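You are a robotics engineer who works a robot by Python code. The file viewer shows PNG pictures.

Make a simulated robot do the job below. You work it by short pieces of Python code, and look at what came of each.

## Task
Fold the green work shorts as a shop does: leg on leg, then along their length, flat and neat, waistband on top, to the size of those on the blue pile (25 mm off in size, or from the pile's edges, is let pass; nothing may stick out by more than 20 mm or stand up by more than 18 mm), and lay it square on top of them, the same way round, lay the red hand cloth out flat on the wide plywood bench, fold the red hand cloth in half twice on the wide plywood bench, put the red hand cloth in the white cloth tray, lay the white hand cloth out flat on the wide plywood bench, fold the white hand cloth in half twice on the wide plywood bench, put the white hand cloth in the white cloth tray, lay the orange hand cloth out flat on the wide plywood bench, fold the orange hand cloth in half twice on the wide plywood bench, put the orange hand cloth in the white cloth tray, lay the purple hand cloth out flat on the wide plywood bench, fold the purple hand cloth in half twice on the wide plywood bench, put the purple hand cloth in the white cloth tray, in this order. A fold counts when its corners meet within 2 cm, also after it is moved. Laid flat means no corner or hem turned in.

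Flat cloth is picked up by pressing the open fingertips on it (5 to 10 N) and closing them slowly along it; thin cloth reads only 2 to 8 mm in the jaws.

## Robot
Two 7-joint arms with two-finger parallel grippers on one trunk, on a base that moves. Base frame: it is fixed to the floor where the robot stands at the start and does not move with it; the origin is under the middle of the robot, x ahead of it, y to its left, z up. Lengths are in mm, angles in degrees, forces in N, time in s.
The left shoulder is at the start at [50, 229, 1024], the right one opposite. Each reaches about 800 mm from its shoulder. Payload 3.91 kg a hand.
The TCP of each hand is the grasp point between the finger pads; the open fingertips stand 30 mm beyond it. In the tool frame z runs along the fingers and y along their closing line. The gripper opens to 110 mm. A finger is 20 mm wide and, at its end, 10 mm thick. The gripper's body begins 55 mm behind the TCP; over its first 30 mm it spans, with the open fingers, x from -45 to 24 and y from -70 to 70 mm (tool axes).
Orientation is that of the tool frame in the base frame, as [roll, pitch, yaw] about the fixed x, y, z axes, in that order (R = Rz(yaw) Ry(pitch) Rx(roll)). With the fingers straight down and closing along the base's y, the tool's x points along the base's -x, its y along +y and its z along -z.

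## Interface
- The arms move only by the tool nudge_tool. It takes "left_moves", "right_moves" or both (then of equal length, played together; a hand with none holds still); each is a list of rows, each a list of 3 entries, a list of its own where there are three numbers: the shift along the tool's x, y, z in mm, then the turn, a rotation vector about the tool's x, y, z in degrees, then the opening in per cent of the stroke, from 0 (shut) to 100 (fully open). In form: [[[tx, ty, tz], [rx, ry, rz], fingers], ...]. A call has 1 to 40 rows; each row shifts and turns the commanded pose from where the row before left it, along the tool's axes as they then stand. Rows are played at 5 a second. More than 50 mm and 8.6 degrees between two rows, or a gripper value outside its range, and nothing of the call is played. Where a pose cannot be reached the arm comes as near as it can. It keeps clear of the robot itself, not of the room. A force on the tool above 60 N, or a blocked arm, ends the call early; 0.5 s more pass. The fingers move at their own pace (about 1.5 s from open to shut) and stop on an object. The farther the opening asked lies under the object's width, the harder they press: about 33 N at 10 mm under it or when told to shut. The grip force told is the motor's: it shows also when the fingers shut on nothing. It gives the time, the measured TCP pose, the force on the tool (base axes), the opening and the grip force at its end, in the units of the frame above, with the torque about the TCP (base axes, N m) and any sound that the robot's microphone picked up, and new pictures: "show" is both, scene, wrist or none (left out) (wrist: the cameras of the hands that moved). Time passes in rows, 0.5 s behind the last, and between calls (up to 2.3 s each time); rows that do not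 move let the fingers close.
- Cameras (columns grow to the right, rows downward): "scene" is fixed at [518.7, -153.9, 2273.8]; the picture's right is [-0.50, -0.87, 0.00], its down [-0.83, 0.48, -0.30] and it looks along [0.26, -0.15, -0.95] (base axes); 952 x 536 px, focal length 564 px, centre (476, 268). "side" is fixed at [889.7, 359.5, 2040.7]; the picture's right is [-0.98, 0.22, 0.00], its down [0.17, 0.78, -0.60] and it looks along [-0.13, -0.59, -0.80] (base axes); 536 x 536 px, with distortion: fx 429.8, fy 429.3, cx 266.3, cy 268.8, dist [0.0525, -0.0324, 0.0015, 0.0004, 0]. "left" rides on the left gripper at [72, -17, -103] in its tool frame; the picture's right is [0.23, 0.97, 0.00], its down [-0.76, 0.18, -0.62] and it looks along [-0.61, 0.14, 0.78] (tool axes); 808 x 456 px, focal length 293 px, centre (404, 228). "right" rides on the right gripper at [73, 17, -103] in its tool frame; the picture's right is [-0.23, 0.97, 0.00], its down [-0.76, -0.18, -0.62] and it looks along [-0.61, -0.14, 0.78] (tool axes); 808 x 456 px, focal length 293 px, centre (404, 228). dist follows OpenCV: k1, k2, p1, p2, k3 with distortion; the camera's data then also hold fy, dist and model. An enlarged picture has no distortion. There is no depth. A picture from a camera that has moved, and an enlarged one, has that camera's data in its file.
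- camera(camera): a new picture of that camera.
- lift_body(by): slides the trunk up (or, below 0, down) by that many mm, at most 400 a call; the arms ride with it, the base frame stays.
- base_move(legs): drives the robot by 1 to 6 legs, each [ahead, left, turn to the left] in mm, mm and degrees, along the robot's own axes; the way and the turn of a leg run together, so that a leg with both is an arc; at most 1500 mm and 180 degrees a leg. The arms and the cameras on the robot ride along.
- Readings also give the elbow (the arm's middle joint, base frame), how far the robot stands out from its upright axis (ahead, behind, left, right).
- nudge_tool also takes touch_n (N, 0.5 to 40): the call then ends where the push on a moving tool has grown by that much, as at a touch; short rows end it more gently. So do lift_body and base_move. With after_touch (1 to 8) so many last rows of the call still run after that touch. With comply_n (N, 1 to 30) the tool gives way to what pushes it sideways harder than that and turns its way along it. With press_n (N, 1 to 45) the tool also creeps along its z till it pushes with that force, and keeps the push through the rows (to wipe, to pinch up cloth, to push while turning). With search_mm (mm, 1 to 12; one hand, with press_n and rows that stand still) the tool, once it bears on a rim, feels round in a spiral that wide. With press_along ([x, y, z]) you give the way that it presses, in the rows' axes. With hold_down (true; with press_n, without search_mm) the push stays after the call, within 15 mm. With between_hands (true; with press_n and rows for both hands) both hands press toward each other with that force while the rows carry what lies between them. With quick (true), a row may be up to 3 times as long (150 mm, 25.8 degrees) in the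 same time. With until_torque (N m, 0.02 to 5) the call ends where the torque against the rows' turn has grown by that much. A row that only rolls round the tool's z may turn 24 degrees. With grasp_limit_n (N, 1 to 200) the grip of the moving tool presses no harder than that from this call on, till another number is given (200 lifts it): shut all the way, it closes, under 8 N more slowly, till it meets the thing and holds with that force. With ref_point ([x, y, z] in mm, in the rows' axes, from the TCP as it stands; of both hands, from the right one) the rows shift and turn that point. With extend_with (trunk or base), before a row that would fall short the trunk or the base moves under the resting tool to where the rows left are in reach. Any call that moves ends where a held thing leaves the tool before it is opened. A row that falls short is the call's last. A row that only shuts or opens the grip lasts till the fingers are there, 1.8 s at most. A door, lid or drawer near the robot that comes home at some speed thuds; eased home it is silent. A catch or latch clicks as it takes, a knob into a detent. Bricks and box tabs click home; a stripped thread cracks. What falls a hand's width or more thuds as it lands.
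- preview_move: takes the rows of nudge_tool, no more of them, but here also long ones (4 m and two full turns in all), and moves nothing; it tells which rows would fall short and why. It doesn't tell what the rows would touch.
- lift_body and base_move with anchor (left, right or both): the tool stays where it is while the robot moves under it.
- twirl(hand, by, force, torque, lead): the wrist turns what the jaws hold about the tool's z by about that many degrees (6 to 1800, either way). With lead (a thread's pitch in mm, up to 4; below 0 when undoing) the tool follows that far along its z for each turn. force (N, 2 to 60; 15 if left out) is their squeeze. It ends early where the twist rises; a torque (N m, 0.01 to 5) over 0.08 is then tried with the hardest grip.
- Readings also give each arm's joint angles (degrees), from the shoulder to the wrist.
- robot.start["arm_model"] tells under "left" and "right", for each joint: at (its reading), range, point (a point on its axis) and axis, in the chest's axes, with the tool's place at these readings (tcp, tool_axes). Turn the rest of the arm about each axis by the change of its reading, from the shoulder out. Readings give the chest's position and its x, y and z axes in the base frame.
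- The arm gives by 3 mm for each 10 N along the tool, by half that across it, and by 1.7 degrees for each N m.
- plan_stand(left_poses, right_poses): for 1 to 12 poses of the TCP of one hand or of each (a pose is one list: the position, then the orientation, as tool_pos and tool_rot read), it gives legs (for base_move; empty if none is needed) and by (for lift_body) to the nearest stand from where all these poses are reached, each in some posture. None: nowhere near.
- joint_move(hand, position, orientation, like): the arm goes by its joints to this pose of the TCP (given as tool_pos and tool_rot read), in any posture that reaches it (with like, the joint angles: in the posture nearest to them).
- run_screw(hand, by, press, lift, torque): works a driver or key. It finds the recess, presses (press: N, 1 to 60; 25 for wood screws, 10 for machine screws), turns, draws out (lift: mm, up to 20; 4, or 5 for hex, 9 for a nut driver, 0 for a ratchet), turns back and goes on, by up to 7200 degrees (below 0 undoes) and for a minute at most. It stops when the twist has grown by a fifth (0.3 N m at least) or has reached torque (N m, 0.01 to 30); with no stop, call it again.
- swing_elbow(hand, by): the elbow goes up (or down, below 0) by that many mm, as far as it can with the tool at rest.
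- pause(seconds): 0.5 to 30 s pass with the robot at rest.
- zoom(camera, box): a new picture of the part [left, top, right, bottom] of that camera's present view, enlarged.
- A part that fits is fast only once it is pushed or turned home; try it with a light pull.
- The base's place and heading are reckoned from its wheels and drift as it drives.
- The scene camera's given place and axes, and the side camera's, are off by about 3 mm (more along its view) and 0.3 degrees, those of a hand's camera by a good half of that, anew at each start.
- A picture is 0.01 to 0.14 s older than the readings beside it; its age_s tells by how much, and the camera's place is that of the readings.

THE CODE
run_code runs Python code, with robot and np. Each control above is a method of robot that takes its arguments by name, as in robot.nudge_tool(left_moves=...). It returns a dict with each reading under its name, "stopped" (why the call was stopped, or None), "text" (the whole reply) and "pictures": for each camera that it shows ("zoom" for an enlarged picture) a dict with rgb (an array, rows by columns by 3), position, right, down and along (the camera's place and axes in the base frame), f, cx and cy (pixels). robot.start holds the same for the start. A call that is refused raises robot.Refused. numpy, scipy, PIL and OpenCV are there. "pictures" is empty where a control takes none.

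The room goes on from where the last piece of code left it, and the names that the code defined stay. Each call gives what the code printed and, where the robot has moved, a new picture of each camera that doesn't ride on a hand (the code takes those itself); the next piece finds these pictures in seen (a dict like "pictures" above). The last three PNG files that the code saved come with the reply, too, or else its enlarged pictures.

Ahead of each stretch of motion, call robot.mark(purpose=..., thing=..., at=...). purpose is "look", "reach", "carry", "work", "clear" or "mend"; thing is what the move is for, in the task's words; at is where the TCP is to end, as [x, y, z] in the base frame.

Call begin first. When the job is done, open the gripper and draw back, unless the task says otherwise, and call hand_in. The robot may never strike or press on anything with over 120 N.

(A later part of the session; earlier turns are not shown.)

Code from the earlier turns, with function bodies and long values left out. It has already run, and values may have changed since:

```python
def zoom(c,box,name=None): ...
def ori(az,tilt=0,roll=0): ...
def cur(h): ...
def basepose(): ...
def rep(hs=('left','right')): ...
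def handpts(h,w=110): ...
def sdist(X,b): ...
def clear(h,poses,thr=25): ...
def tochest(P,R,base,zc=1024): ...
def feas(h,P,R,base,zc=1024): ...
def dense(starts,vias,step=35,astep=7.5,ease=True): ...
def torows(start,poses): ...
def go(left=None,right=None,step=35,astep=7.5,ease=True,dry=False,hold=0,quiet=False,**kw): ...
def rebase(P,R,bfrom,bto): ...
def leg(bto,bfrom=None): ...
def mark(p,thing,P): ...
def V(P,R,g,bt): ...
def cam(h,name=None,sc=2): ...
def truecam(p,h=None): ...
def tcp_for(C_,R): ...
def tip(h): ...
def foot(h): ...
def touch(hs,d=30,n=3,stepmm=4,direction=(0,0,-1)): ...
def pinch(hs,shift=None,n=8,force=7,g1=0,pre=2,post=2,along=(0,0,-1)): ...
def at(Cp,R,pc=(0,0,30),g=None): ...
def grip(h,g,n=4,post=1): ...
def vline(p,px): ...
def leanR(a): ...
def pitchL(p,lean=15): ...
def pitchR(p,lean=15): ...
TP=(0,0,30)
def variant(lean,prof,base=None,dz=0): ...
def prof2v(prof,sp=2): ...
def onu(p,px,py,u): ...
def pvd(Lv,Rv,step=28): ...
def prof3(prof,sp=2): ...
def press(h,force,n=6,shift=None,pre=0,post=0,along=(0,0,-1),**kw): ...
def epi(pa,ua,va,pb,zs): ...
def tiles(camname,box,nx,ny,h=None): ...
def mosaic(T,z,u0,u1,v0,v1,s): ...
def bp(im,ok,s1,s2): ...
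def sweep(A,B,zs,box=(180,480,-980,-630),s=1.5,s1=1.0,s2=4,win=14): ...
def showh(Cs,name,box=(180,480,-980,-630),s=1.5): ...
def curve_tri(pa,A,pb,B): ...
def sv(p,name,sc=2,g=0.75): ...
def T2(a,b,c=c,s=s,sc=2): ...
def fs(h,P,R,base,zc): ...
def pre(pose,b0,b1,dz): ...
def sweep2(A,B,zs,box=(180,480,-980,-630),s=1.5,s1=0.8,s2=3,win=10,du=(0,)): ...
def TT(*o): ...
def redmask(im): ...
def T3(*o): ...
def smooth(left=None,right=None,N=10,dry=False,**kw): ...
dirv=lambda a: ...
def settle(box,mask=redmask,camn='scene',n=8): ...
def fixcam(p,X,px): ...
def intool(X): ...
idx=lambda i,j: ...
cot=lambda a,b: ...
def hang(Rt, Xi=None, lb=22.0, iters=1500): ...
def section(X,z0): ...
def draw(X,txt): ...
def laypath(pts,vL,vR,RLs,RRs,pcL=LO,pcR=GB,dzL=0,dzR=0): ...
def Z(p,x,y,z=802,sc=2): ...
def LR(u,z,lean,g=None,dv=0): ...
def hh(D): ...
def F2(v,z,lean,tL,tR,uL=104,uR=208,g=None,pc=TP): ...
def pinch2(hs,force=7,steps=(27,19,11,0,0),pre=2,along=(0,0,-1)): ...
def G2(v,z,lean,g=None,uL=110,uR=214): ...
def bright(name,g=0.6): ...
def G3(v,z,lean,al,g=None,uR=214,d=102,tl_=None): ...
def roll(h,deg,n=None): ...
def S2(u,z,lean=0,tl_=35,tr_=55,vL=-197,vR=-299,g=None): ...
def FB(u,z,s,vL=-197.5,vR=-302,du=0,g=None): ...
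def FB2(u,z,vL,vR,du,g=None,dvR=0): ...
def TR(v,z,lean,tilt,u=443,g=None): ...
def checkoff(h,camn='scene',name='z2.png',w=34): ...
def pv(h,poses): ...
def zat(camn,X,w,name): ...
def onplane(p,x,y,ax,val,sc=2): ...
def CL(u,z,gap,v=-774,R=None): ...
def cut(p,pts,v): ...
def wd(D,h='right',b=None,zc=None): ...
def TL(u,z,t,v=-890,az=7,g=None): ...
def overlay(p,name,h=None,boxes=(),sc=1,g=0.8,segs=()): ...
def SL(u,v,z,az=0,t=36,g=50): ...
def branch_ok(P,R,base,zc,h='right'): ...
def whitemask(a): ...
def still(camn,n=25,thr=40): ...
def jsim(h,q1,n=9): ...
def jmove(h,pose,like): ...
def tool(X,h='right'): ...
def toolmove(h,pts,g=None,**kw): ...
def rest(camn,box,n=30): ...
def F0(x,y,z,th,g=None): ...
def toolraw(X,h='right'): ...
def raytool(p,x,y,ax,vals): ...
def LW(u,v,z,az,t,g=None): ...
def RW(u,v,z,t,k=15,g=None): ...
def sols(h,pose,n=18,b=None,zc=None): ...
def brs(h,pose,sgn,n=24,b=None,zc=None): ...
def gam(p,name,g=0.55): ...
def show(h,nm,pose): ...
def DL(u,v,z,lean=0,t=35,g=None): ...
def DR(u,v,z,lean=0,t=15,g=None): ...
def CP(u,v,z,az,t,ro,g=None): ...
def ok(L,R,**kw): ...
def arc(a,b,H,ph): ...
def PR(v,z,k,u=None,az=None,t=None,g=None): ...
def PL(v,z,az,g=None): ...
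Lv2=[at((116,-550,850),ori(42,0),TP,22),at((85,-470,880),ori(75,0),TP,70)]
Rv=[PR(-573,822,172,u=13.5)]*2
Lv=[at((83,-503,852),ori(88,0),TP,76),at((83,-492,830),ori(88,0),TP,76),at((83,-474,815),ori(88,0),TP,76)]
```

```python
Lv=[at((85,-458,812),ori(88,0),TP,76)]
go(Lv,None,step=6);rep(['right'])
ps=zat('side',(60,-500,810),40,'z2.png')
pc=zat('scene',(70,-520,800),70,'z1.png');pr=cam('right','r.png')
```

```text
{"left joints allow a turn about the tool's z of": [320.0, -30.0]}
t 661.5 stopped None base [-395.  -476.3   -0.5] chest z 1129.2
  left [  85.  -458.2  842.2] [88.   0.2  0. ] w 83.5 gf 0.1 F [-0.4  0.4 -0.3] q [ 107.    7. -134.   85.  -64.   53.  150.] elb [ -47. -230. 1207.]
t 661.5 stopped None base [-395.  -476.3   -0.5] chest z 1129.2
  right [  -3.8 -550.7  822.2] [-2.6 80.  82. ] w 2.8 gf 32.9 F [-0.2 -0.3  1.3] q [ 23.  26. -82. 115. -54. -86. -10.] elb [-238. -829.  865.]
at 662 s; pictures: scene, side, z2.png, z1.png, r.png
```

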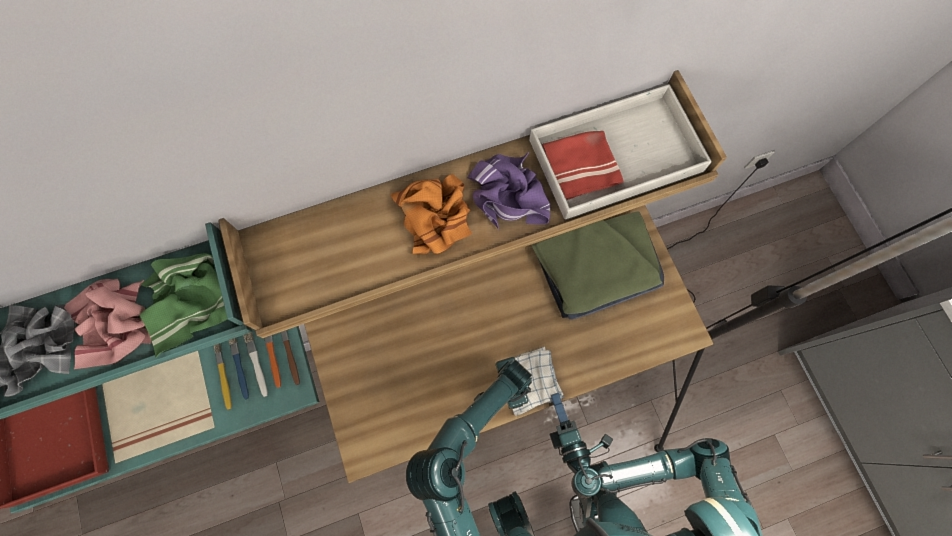

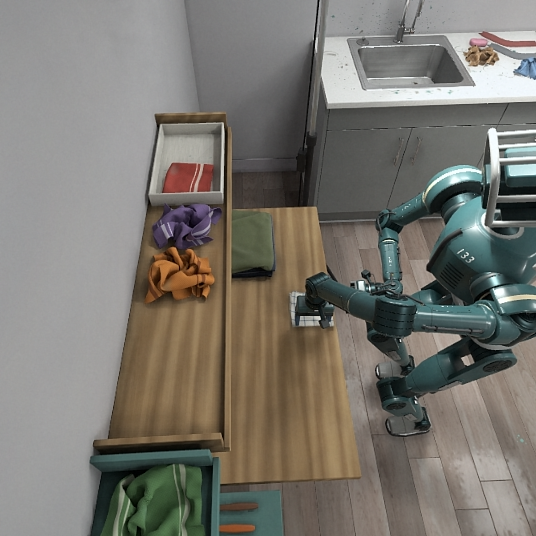

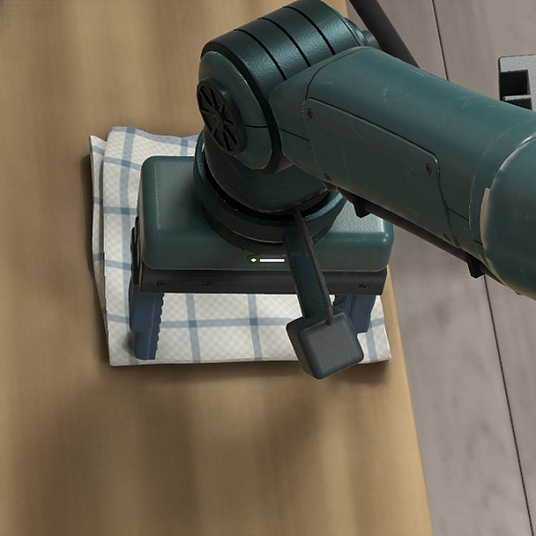

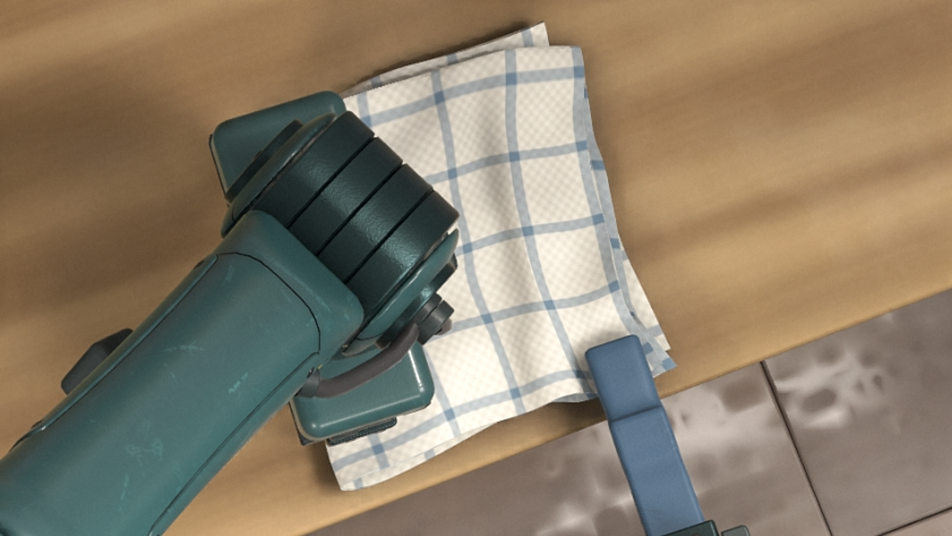

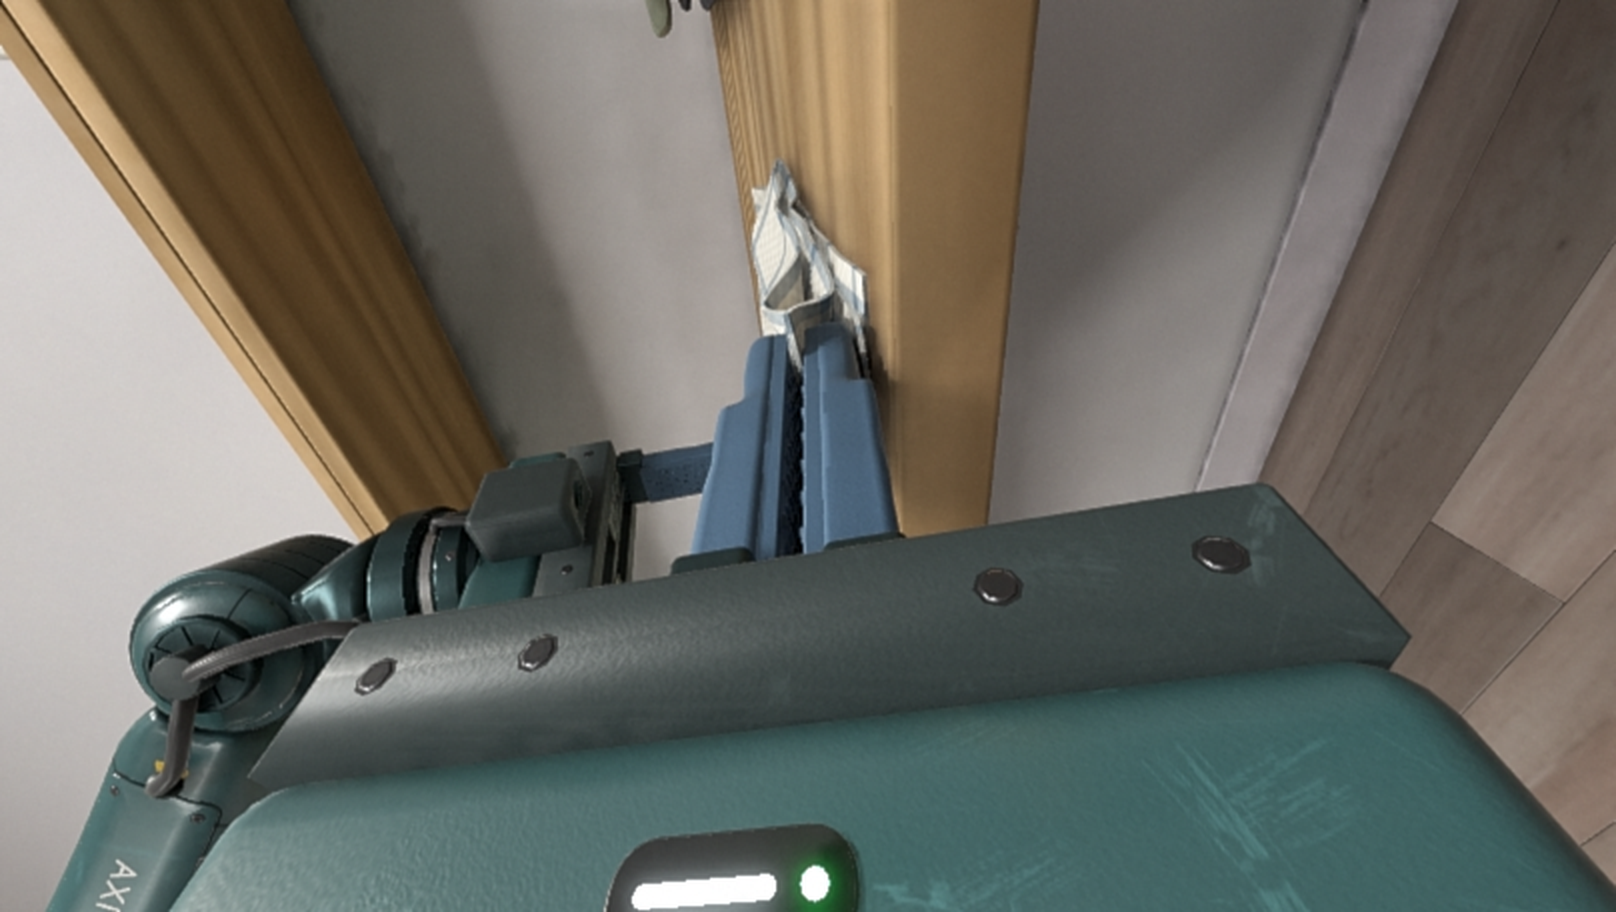

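```python
press('left',5,n=4,hold_down=True)
P_,R_=cur('right')
mark('clear','white hand cloth',P_+[-45,-35,5])
go(None,[(P_+[0,0,3.5],R_,9)],step=2,quiet=True)
go(None,[(P_+[-8,-22,4.5],R_,9),(P_+[-26,-36,4.5],R_,12),(P_+[-52,-30,0],R_,30)],step=14,quiet=True)
Pl,Rl=cur('left')
go([(Pl+[0,0,30],Rl,76),at((125,-425,875),ori(60,0),TP,50)],None,step=[14,30]);rep(['right'])
ps=zat('side',(60,-510,810),40,'z2.png')
pc=zat('scene',(75,-520,800),70,'z1.png');pz=zoom('right',[330,130,510,300],'r.png')
```

```text
left low edge [  84.7 -468.2  805.7] {'left_mean force': [-0.27, 0.44, 0.43], 'left_still pressing with': 5, 'right_mean force': [-0.4, -0.19, 1.31]}
{'left_still pressing with': 5, "right joints allow a turn about the tool's z of": [150.0, -220.0]}
{'left_still pressing with': 5, "right joints allow a turn about the tool's z of": [70.0, -180.0]}
{"left joints allow a turn about the tool's z of": [290.0, -70.0]}
t 669.0 stopped None base [-395.  -476.3   -0.5] chest z 1129.2
  left [ 124.8 -425.2  901.6] [60.   0.1 -0. ] w 54.1 gf 0.0 F [-0.2  0.5 -0.7] q [ 109.   14. -127.   79.  -63.   64.  113.] elb [ -54. -196. 1215.]
t 669.0 stopped None base [-395.  -476.3   -0.5] chest z 1129.2
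  right [ -55.7 -580.1  822.8] [-2.5 79.6 81.8] w 32.5 gf 0.0 F [-0.3 -0.2  0.2] q [ 16.  33. -85. 123. -60. -88. -10.] elb [-272. -861.  869.]
at 669 s; pictures: scene, side, z2.png, z1.png, r.png
```

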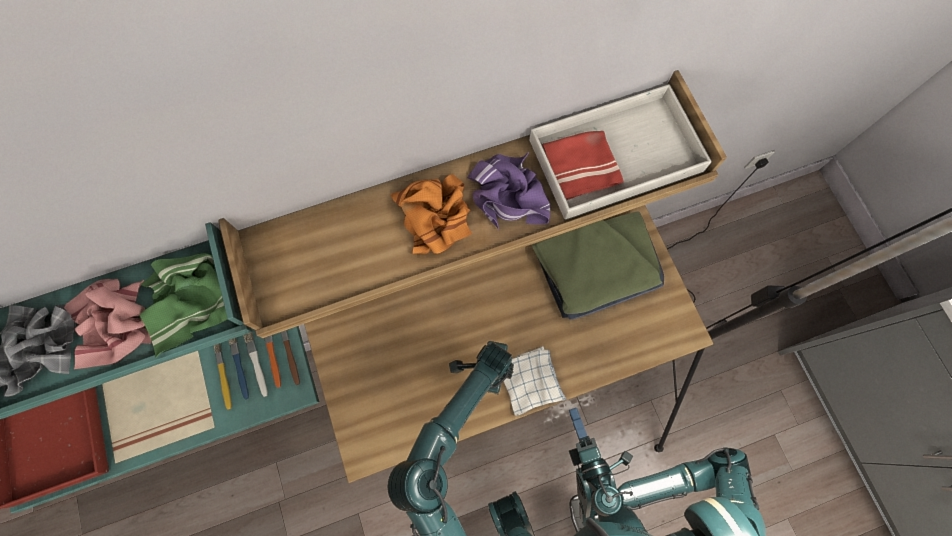

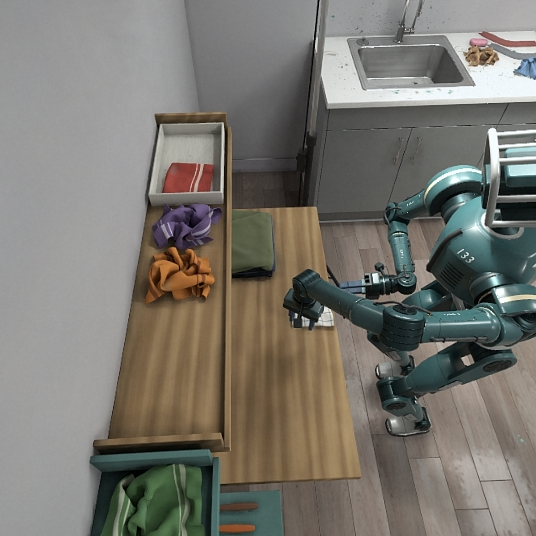

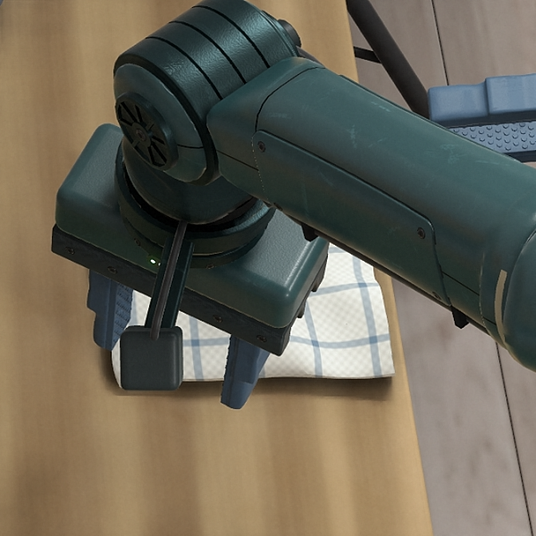

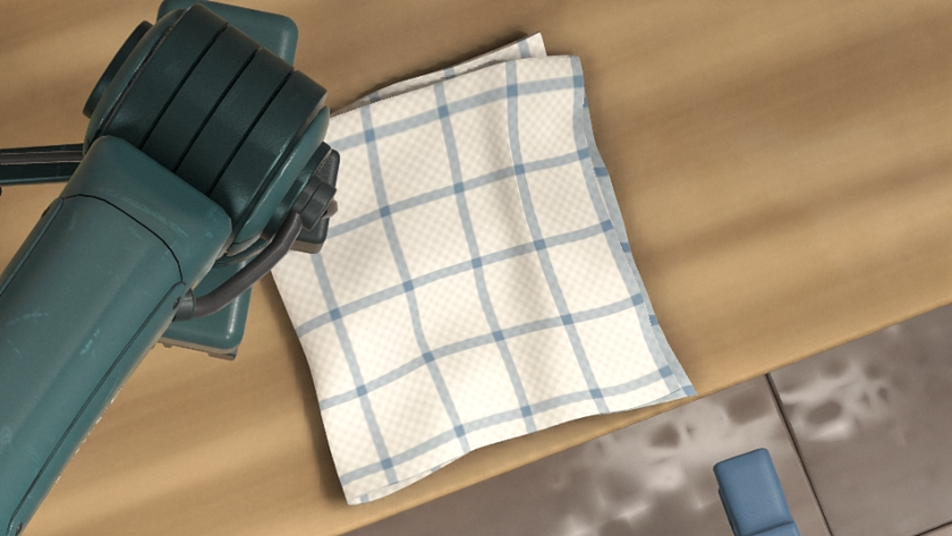

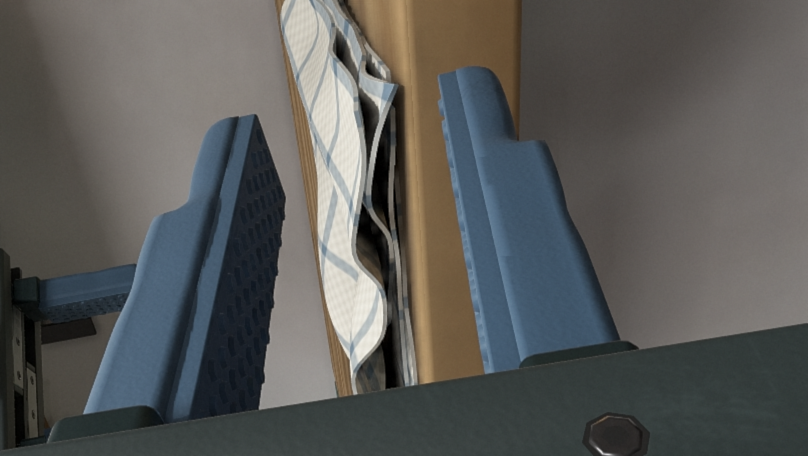

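```python
pc2=zat('scene',(8,-572,808),14,'z1.png')
pz2=zoom('right',[385,130,445,200],'z2.png')
print('LT',Z(pc,697,396,808,1),'M',Z(pc,540,33,812,1),"M'",Z(pc,579,56,820,1),'fold',Z(pc,348,503,812,1))
```

```text
LT [   2.3 -578.9  808. ] M [ 148.1 -574.4  812. ] M' [ 134.  -583.7  820. ] fold [  10.9 -442.2  812. ]
at 669 s; pictures: z1.png, z2.png
```

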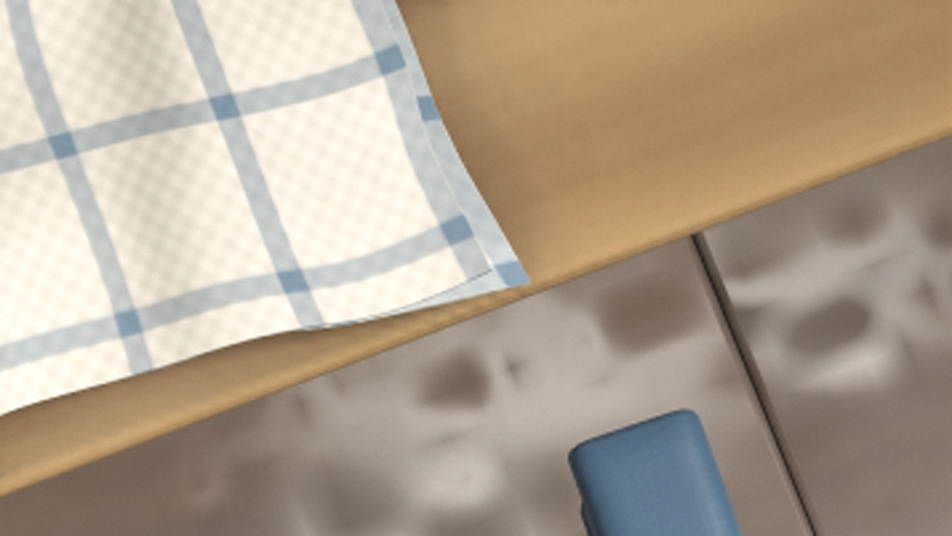

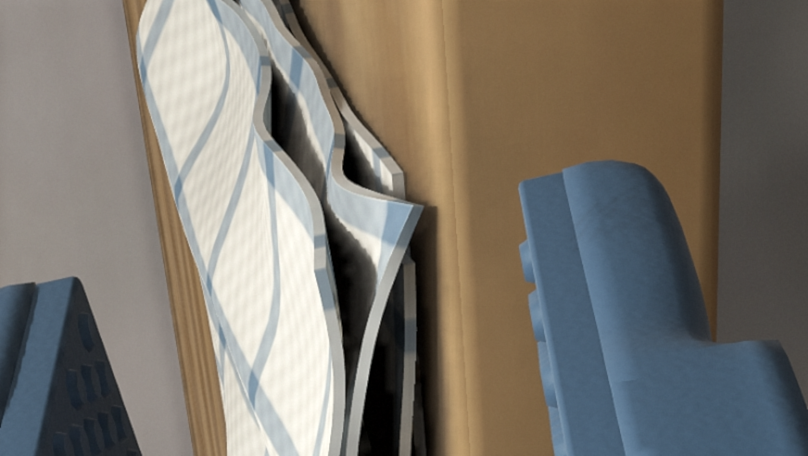

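```python
pzt=truecam(pz2,'right')
a,e=T3((pzt,422,206,1),(pc2,530,284,1));b_,e2=T3((pzt,322,268,1),(pc2,494,270,1));print('LT',a,e,'LB',b_,e2)
for u in (5,10,15,20): print(u,'RB',onplane(pzt,400,172,0,u,1),'RT',onplane(pzt,410,260,0,u,1))
```

```text
LT [   2.3 -578.5  805.2] [1.1, 1.1] LB [   6.1 -572.3  814.7] [1.2, 1.2]
5 RB [   5.  -579.9  806.3] RT [   5.  -570.9  806. ]
10 RB [  10.  -577.8  805.4] RT [  10.  -568.5  805.1]
15 RB [  15.  -575.7  804.5] RT [  15.  -566.1  804.2]
20 RB [  20.  -573.5  803.7] RT [  20.  -563.7  803.3]
at 669 s; pictures: none, as the robot has not moved
```

```python
Lv=[at((62,-505,858),ori(10,0),TP,48),at((56,-524,826),ori(0,0),TP,48),at((66,-520,812),ori(0,0),TP,48)]
mark('work','white hand cloth',at((34,-520,806),ori(0,0))[0])
D=go(Lv,None,step=[30,20,7],astep=8,dry=True);print(hh({'right':[(*cur('right'),30)]*len(D['left']),'left':D['left']}))
if ok(Lv,None,step=[30,20,7],astep=8):
    go(Lv,None,step=[30,20,7],astep=8,quiet=True)
    press('left',3,n=3,shift=(-9,0,0),pre=4);rep(['left'])
pz2=zoom('right',[330,110,510,300],'z2.png');pl=cam('left','l.png')
pc=zat('scene',(75,-520,800),70,'z1.png')
```

```text
rows 13 {'left': {('fing', 'bench'): (12, 12)}}
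every row is in reach
[174, 164, 155, 138, 121, 105, 91, 79, 70, 70, 66, 66, 67]
rows 13 {'left': {('fing', 'bench'): (12, 12)}}
every row is in reach
{"left joints allow a turn about the tool's z of": [240.0, -110.0]}
left low edge [  47.3 -520.2  804.2] {}
t 673.9 stopped None base [-395.  -476.3   -0.5] chest z 1129.3
  left [  57.3 -520.2  834.2] [-0.  0.  0.] w 53.1 gf 0.0 F [0.5 0.6 2.3] q [  99.    3. -122.   83.  -75.   60.   73.] elb [ -39. -253. 1168.]
at 674 s; pictures: scene, side, z2.png, l.png, z1.png
```

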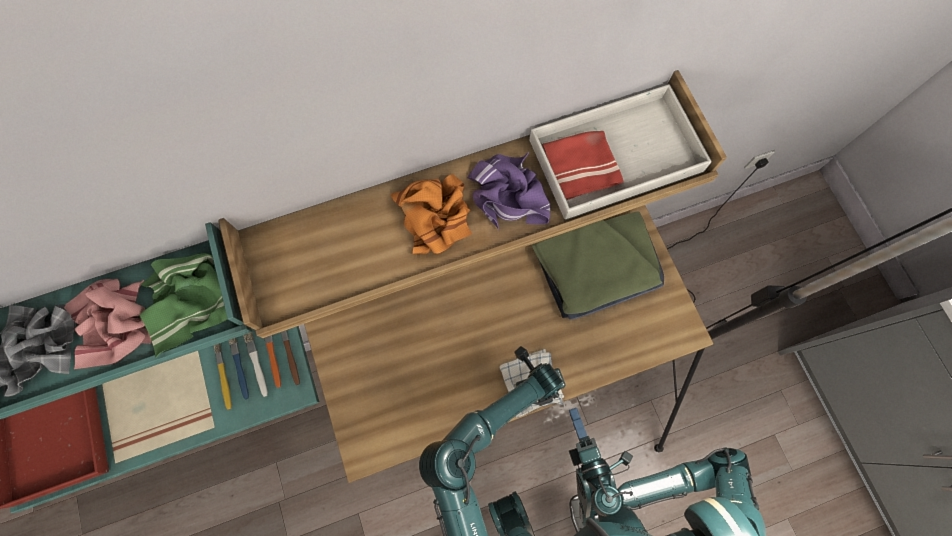

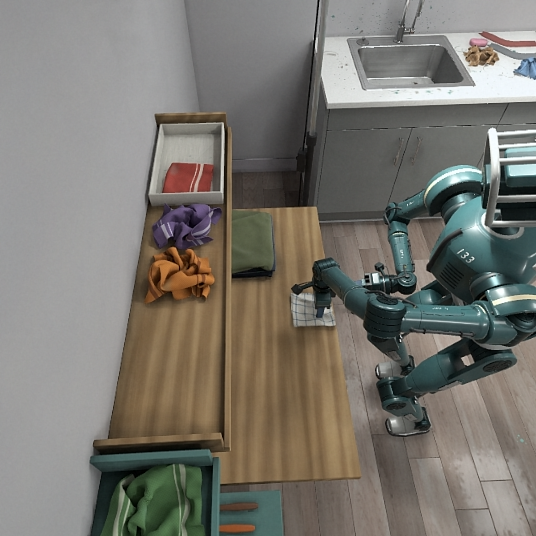

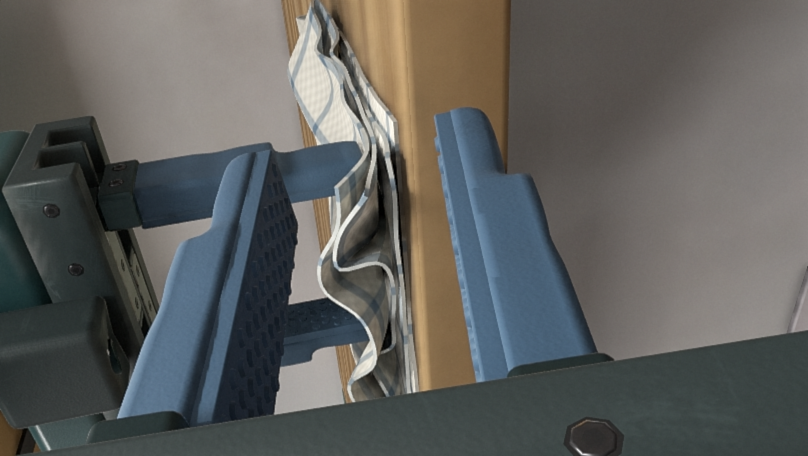

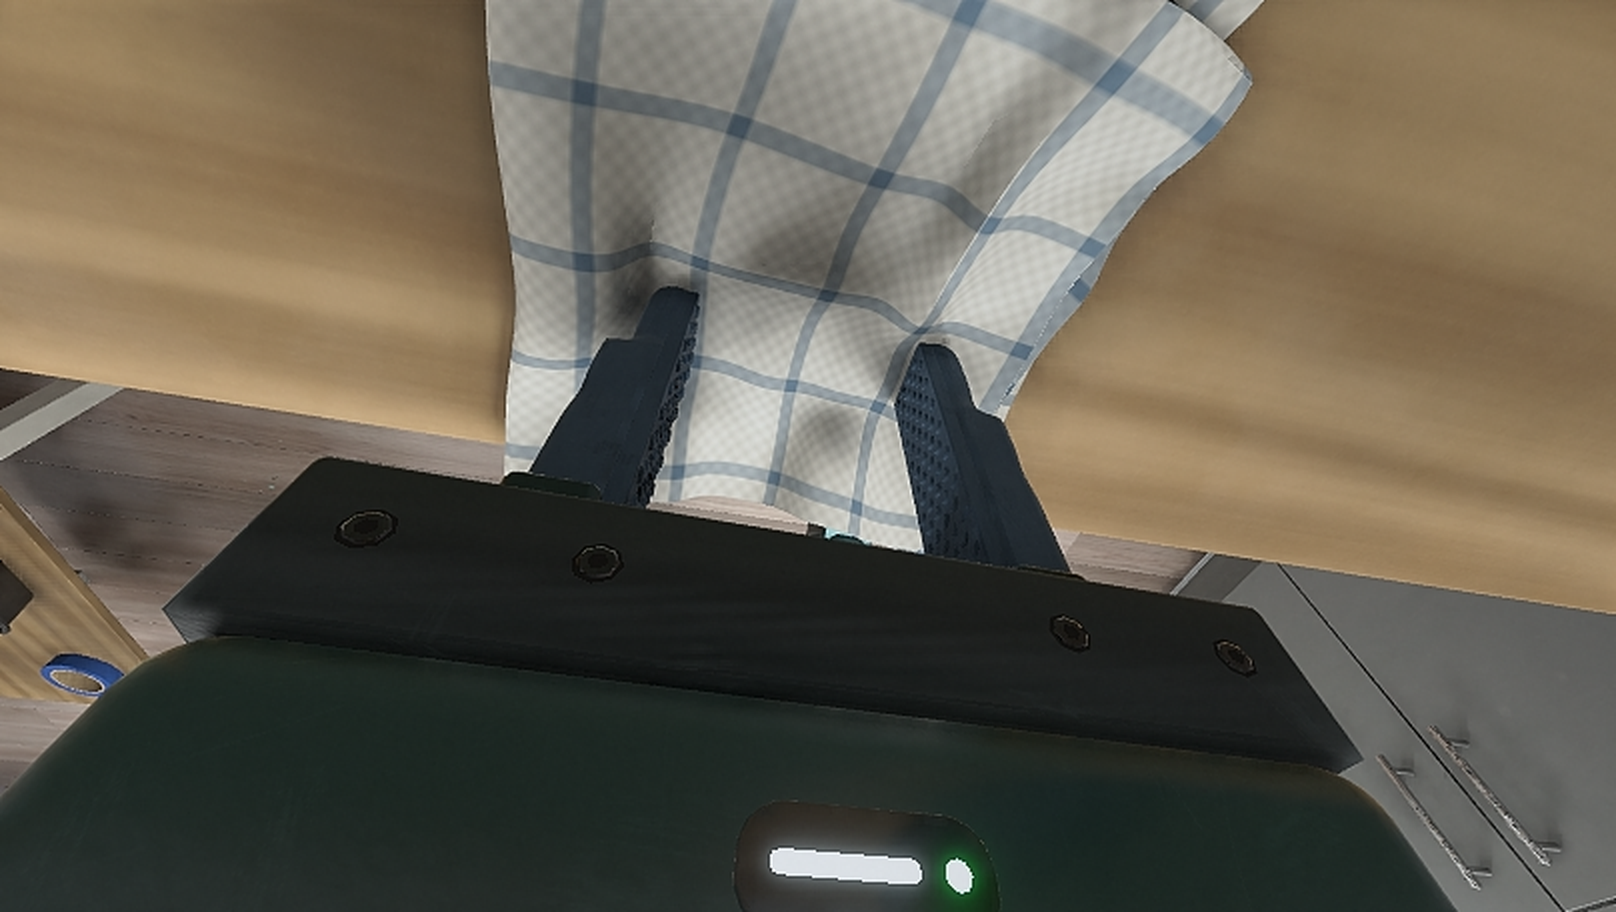

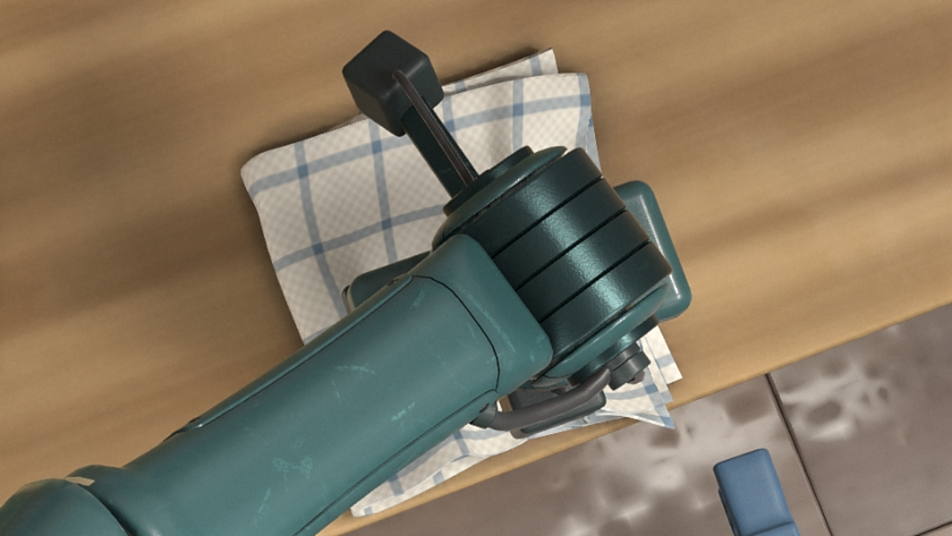

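```python
press('left',2.5,n=5,shift=(-23,0,0))
Pl,Rl=cur('left')
Lv=[(Pl+[0,0,35],Rl,48),at((20,-380,910),ori(-10,12),TP,40),at((-10,-230,960),ori(-20,25),TP,30)]
mark('clear','white hand cloth',Lv[-1][0])
if ok(Lv,None,step=[16,40,40]): go(Lv,None,step=[16,40,40])
pz2=zoom('right',[330,110,510,300],'z2.png')
pc=zat('scene',(45,-520,800),70,'z1.png');ps=zat('side',(45,-510,810),40,'l.png')
```

```text
left low edge [  24.3 -520.2  804. ] {}
rows 13 {'left': {('fing', 'bench'): (8, 0)}}
every row is in reach
{"left joints allow a turn about the tool's z of": [210.0, -130.0]}
t 678.4 stopped None base [-395.  -476.3   -0.5] chest z 1129.3
  left [ -22.2 -225.9  987.6] [-19.6  25.    0.4] w 34.1 gf 0.1 F [-0.7 -0.1 -0.9] q [ 127.   82. -121.  137.  -98.   70.   36.] elb [-293.   53. 1156.]
at 678 s; pictures: scene, side, z2.png, z1.png, l.png
```

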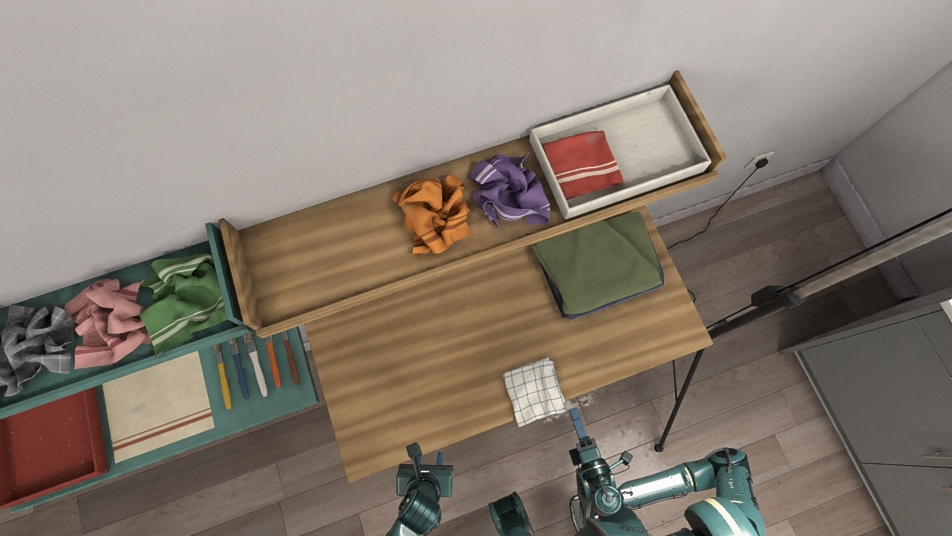

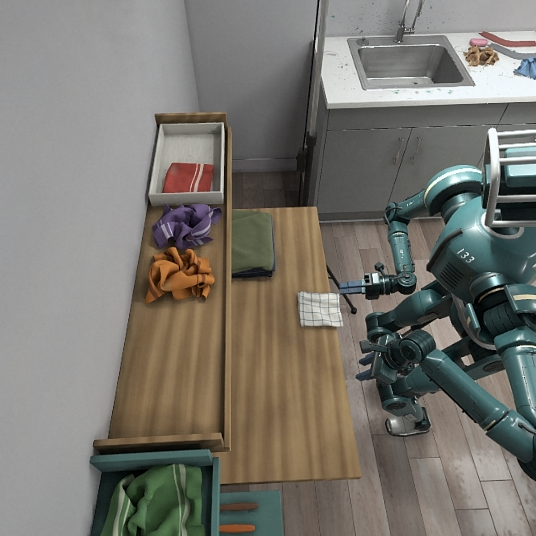

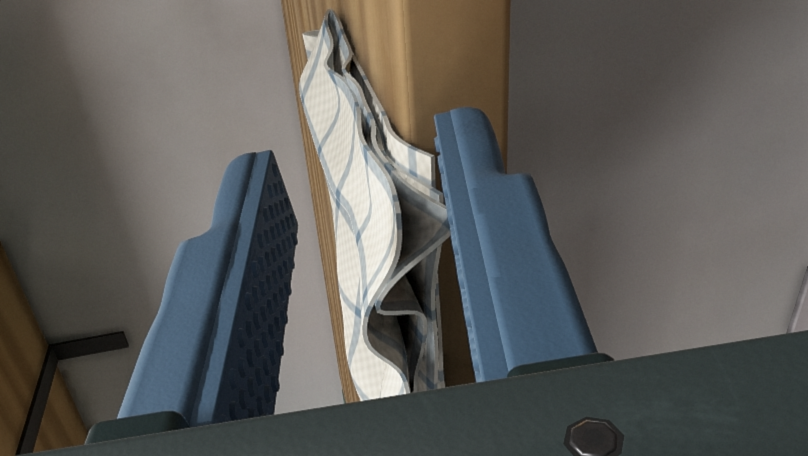

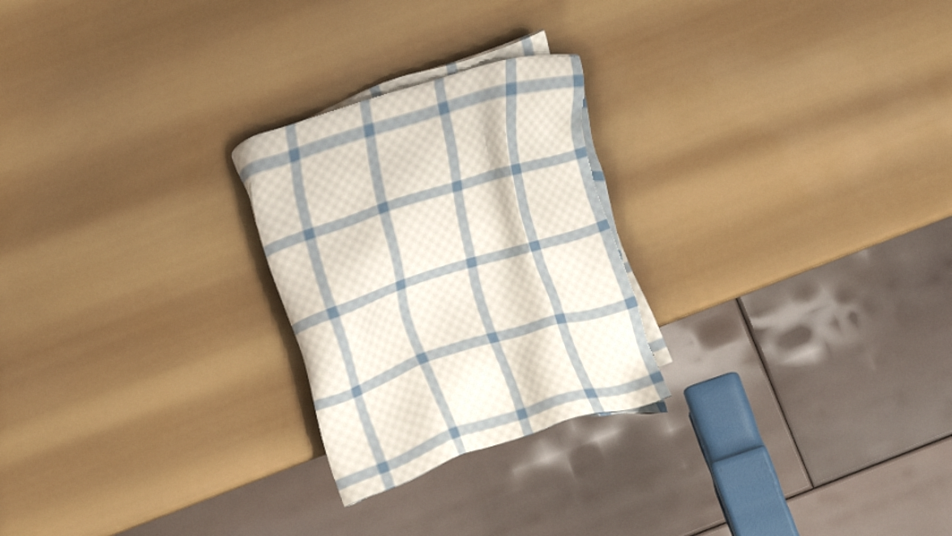

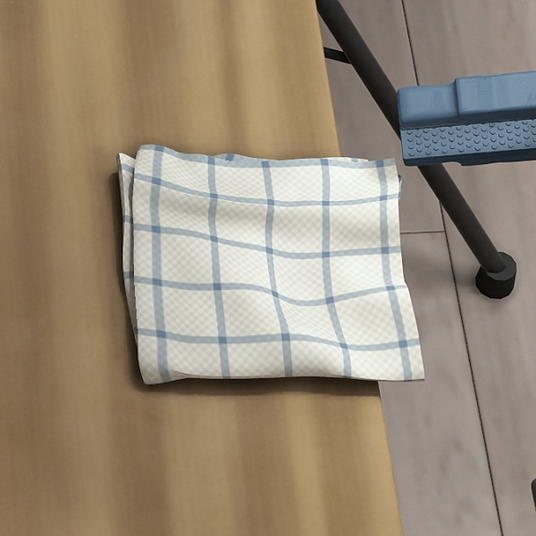

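```python
for nm,x,y,z in [('RB',672,364,800),('LB',669,397,812),('LT',666,412,798),('M',545,30,812),("M'",580,55,820),('fold back',232,155,815),('fold front',344,506,812),('hem mid',520,438,812)]: print(nm,Z(pc,x,y,z,1))
print(T3((pc,234,150,1),(ps,145,382,1)),T3((pc,580,55,1),(ps,141,146,1)),T3((pc,545,30,1),(ps,118,153,1)),T3((pc,669,397,1),(ps,396,160,1)),T3((pc,344,506,1),(ps,425,379,1)))
```

```text
RB [ -12.9 -575.6  800. ]
LB [ -23.5 -568.   812. ]
LT [ -28.2 -567.1  798. ]
M [ 117.9 -576.2  812. ]
M' [ 103.9 -583.7  820. ]
fold back [ 114.6 -447.2  815. ]
fold front [ -18.4 -440.7  812. ]
hem mid [ -18.2 -510.5  812. ]
(array([ 114.7, -448.1,  811.8]), [1.8, 1.8]) (array([ 103.2, -584.3,  814. ]), [1.3, 1.3]) (array([ 116.1, -574. ,  823.4]), [0.8, 0.8]) (array([ -24.9, -566.1,  819.1]), [1.5, 1.5]) (array([ -19.9, -439.4,  818.5]), [1.6, 1.6])
at 678 s; pictures: none, as the robot has not moved
```

```python
Lv=[at((50,-420,890),ori(-5,8),TP,14),at((86,-500,842),ori(0,0),TP,5),at((88,-496,816),ori(0,0),TP,5),at((95,-476,810),ori(0,0),TP,5),at((99,-462,810),ori(0,0),TP,5),at((99,-458,850),ori(0,0),TP,5),at((70,-380,890),ori(-5,8),TP,5)]
mark('mend','white hand cloth',Lv[4][0])
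if ok(Lv,None,step=[40,35,14,8,8,16,35]): go(Lv,None,step=[40,35,14,8,8,16,35])
pz2=zoom('right',[330,110,510,300],'z2.png')
pc=zat('scene',(45,-520,800),70,'z1.png')
```

```text
rows 22 {'left': {('fing', 'bench'): (10, 13)}}
every row is in reach
{"left joints allow a turn about the tool's z of": [230.0, -110.0]}
t 683.3 stopped None base [-395.  -476.3   -0.5] chest z 1129.2
  left [  65.8 -379.8  919.3] [-5.   7.8 -0. ] w 5.6 gf 0.0 F [-0.5  0.2 -0.5] q [ 108.   32. -117.  106.  -86.   67.   66.] elb [ -87. -102. 1207.]
at 683 s; pictures: scene, side, z2.png, z1.png
```

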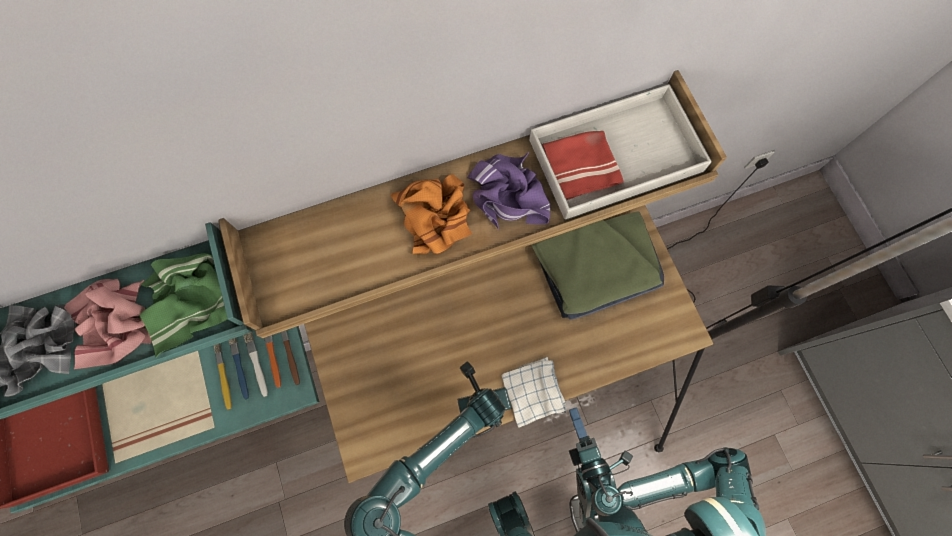

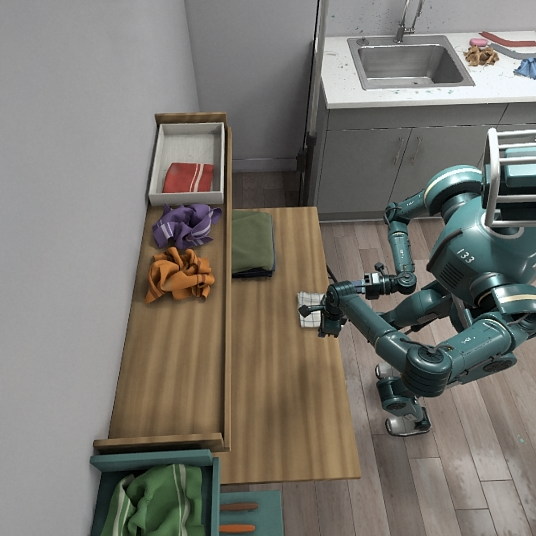

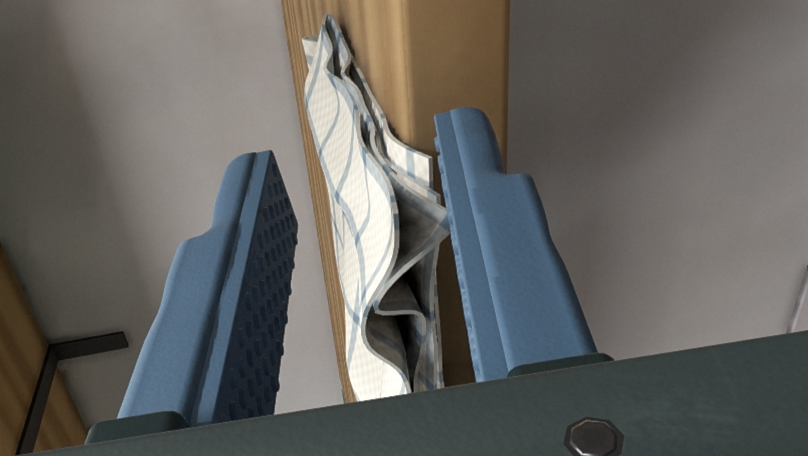

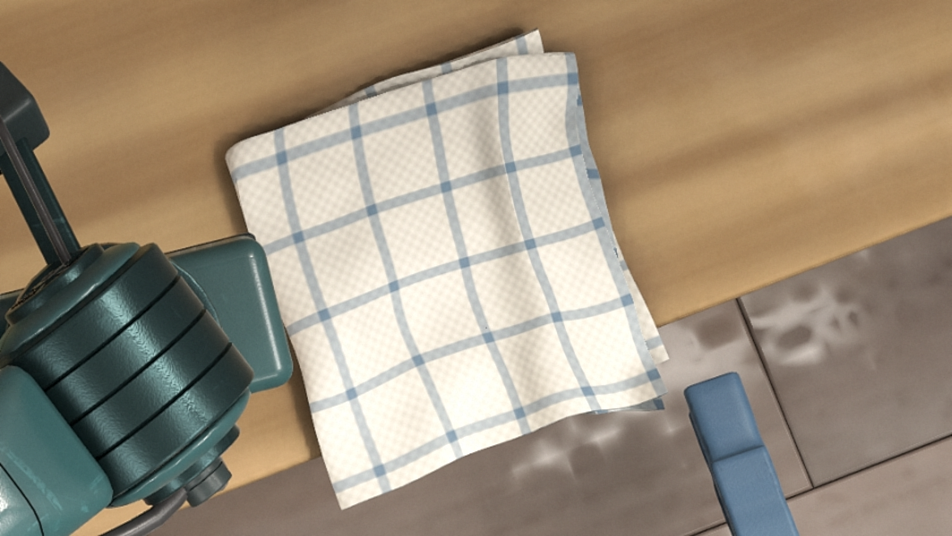

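```python
Lv=[at((86,-520,862),ori(0,0),TP,22),at((92,-565,835),ori(0,0),TP,22),at((92,-566,811),ori(0,0),TP,22)]
mark('mend','white hand cloth',Lv[-1][0])
if ok(Lv,None,step=[40,25,12]):
    go(Lv,None,step=[40,25,12],quiet=True)
    pinch2('left',5,steps=(16,10,0,0))
    Pl,Rl=cur('left');go([(Pl+[2,1,12],Rl,0),(Pl+[10,4,13],Rl,0)],None,step=6)
pz2=zoom('right',[330,70,510,260],'z2.png');pl=cam('left','l.png')
pc=zat('scene',(45,-520,800),70,'z1.png')
```

```text
rows 10 {'left': {('fing', 'bench'): (11, 9)}}
every row is in reach
{"left joints allow a turn about the tool's z of": [240.0, -110.0]}
{'left_mean force': [-0.77, -0.18, 4.51], 'right_mean force': [-0.25, -0.15, 0.2]}
t 692.6 stopped None base [-395.  -476.3   -0.5] chest z 1128.8
  left [  92.5 -567.2  834.3] [-0.   0.1  0. ] w 0.0 gf 1.6 F [-0.7 -0.2  4.1] q [  91.   -4. -114.   64.  -78.   69.   66.] elb [ -40. -295. 1128.]
left LO [  82.5 -567.2  804.3] tip [  92.5 -567.2  804.3]
{"left joints allow a turn about the tool's z of": [230.0, -110.0]}
t 693.9 stopped None base [-395.  -476.3   -0.5] chest z 1128.8
  left [ 102.  -562.2  845.5] [-0.   0.1 -0. ] w 0.0 gf 0.1 F [-0.2  0.3 -0.3] q [  92.   -4. -113.   63.  -77.   70.   65.] elb [ -39. -293. 1132.]
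at 694 s; pictures: scene, side, z2.png, l.png, z1.png
```

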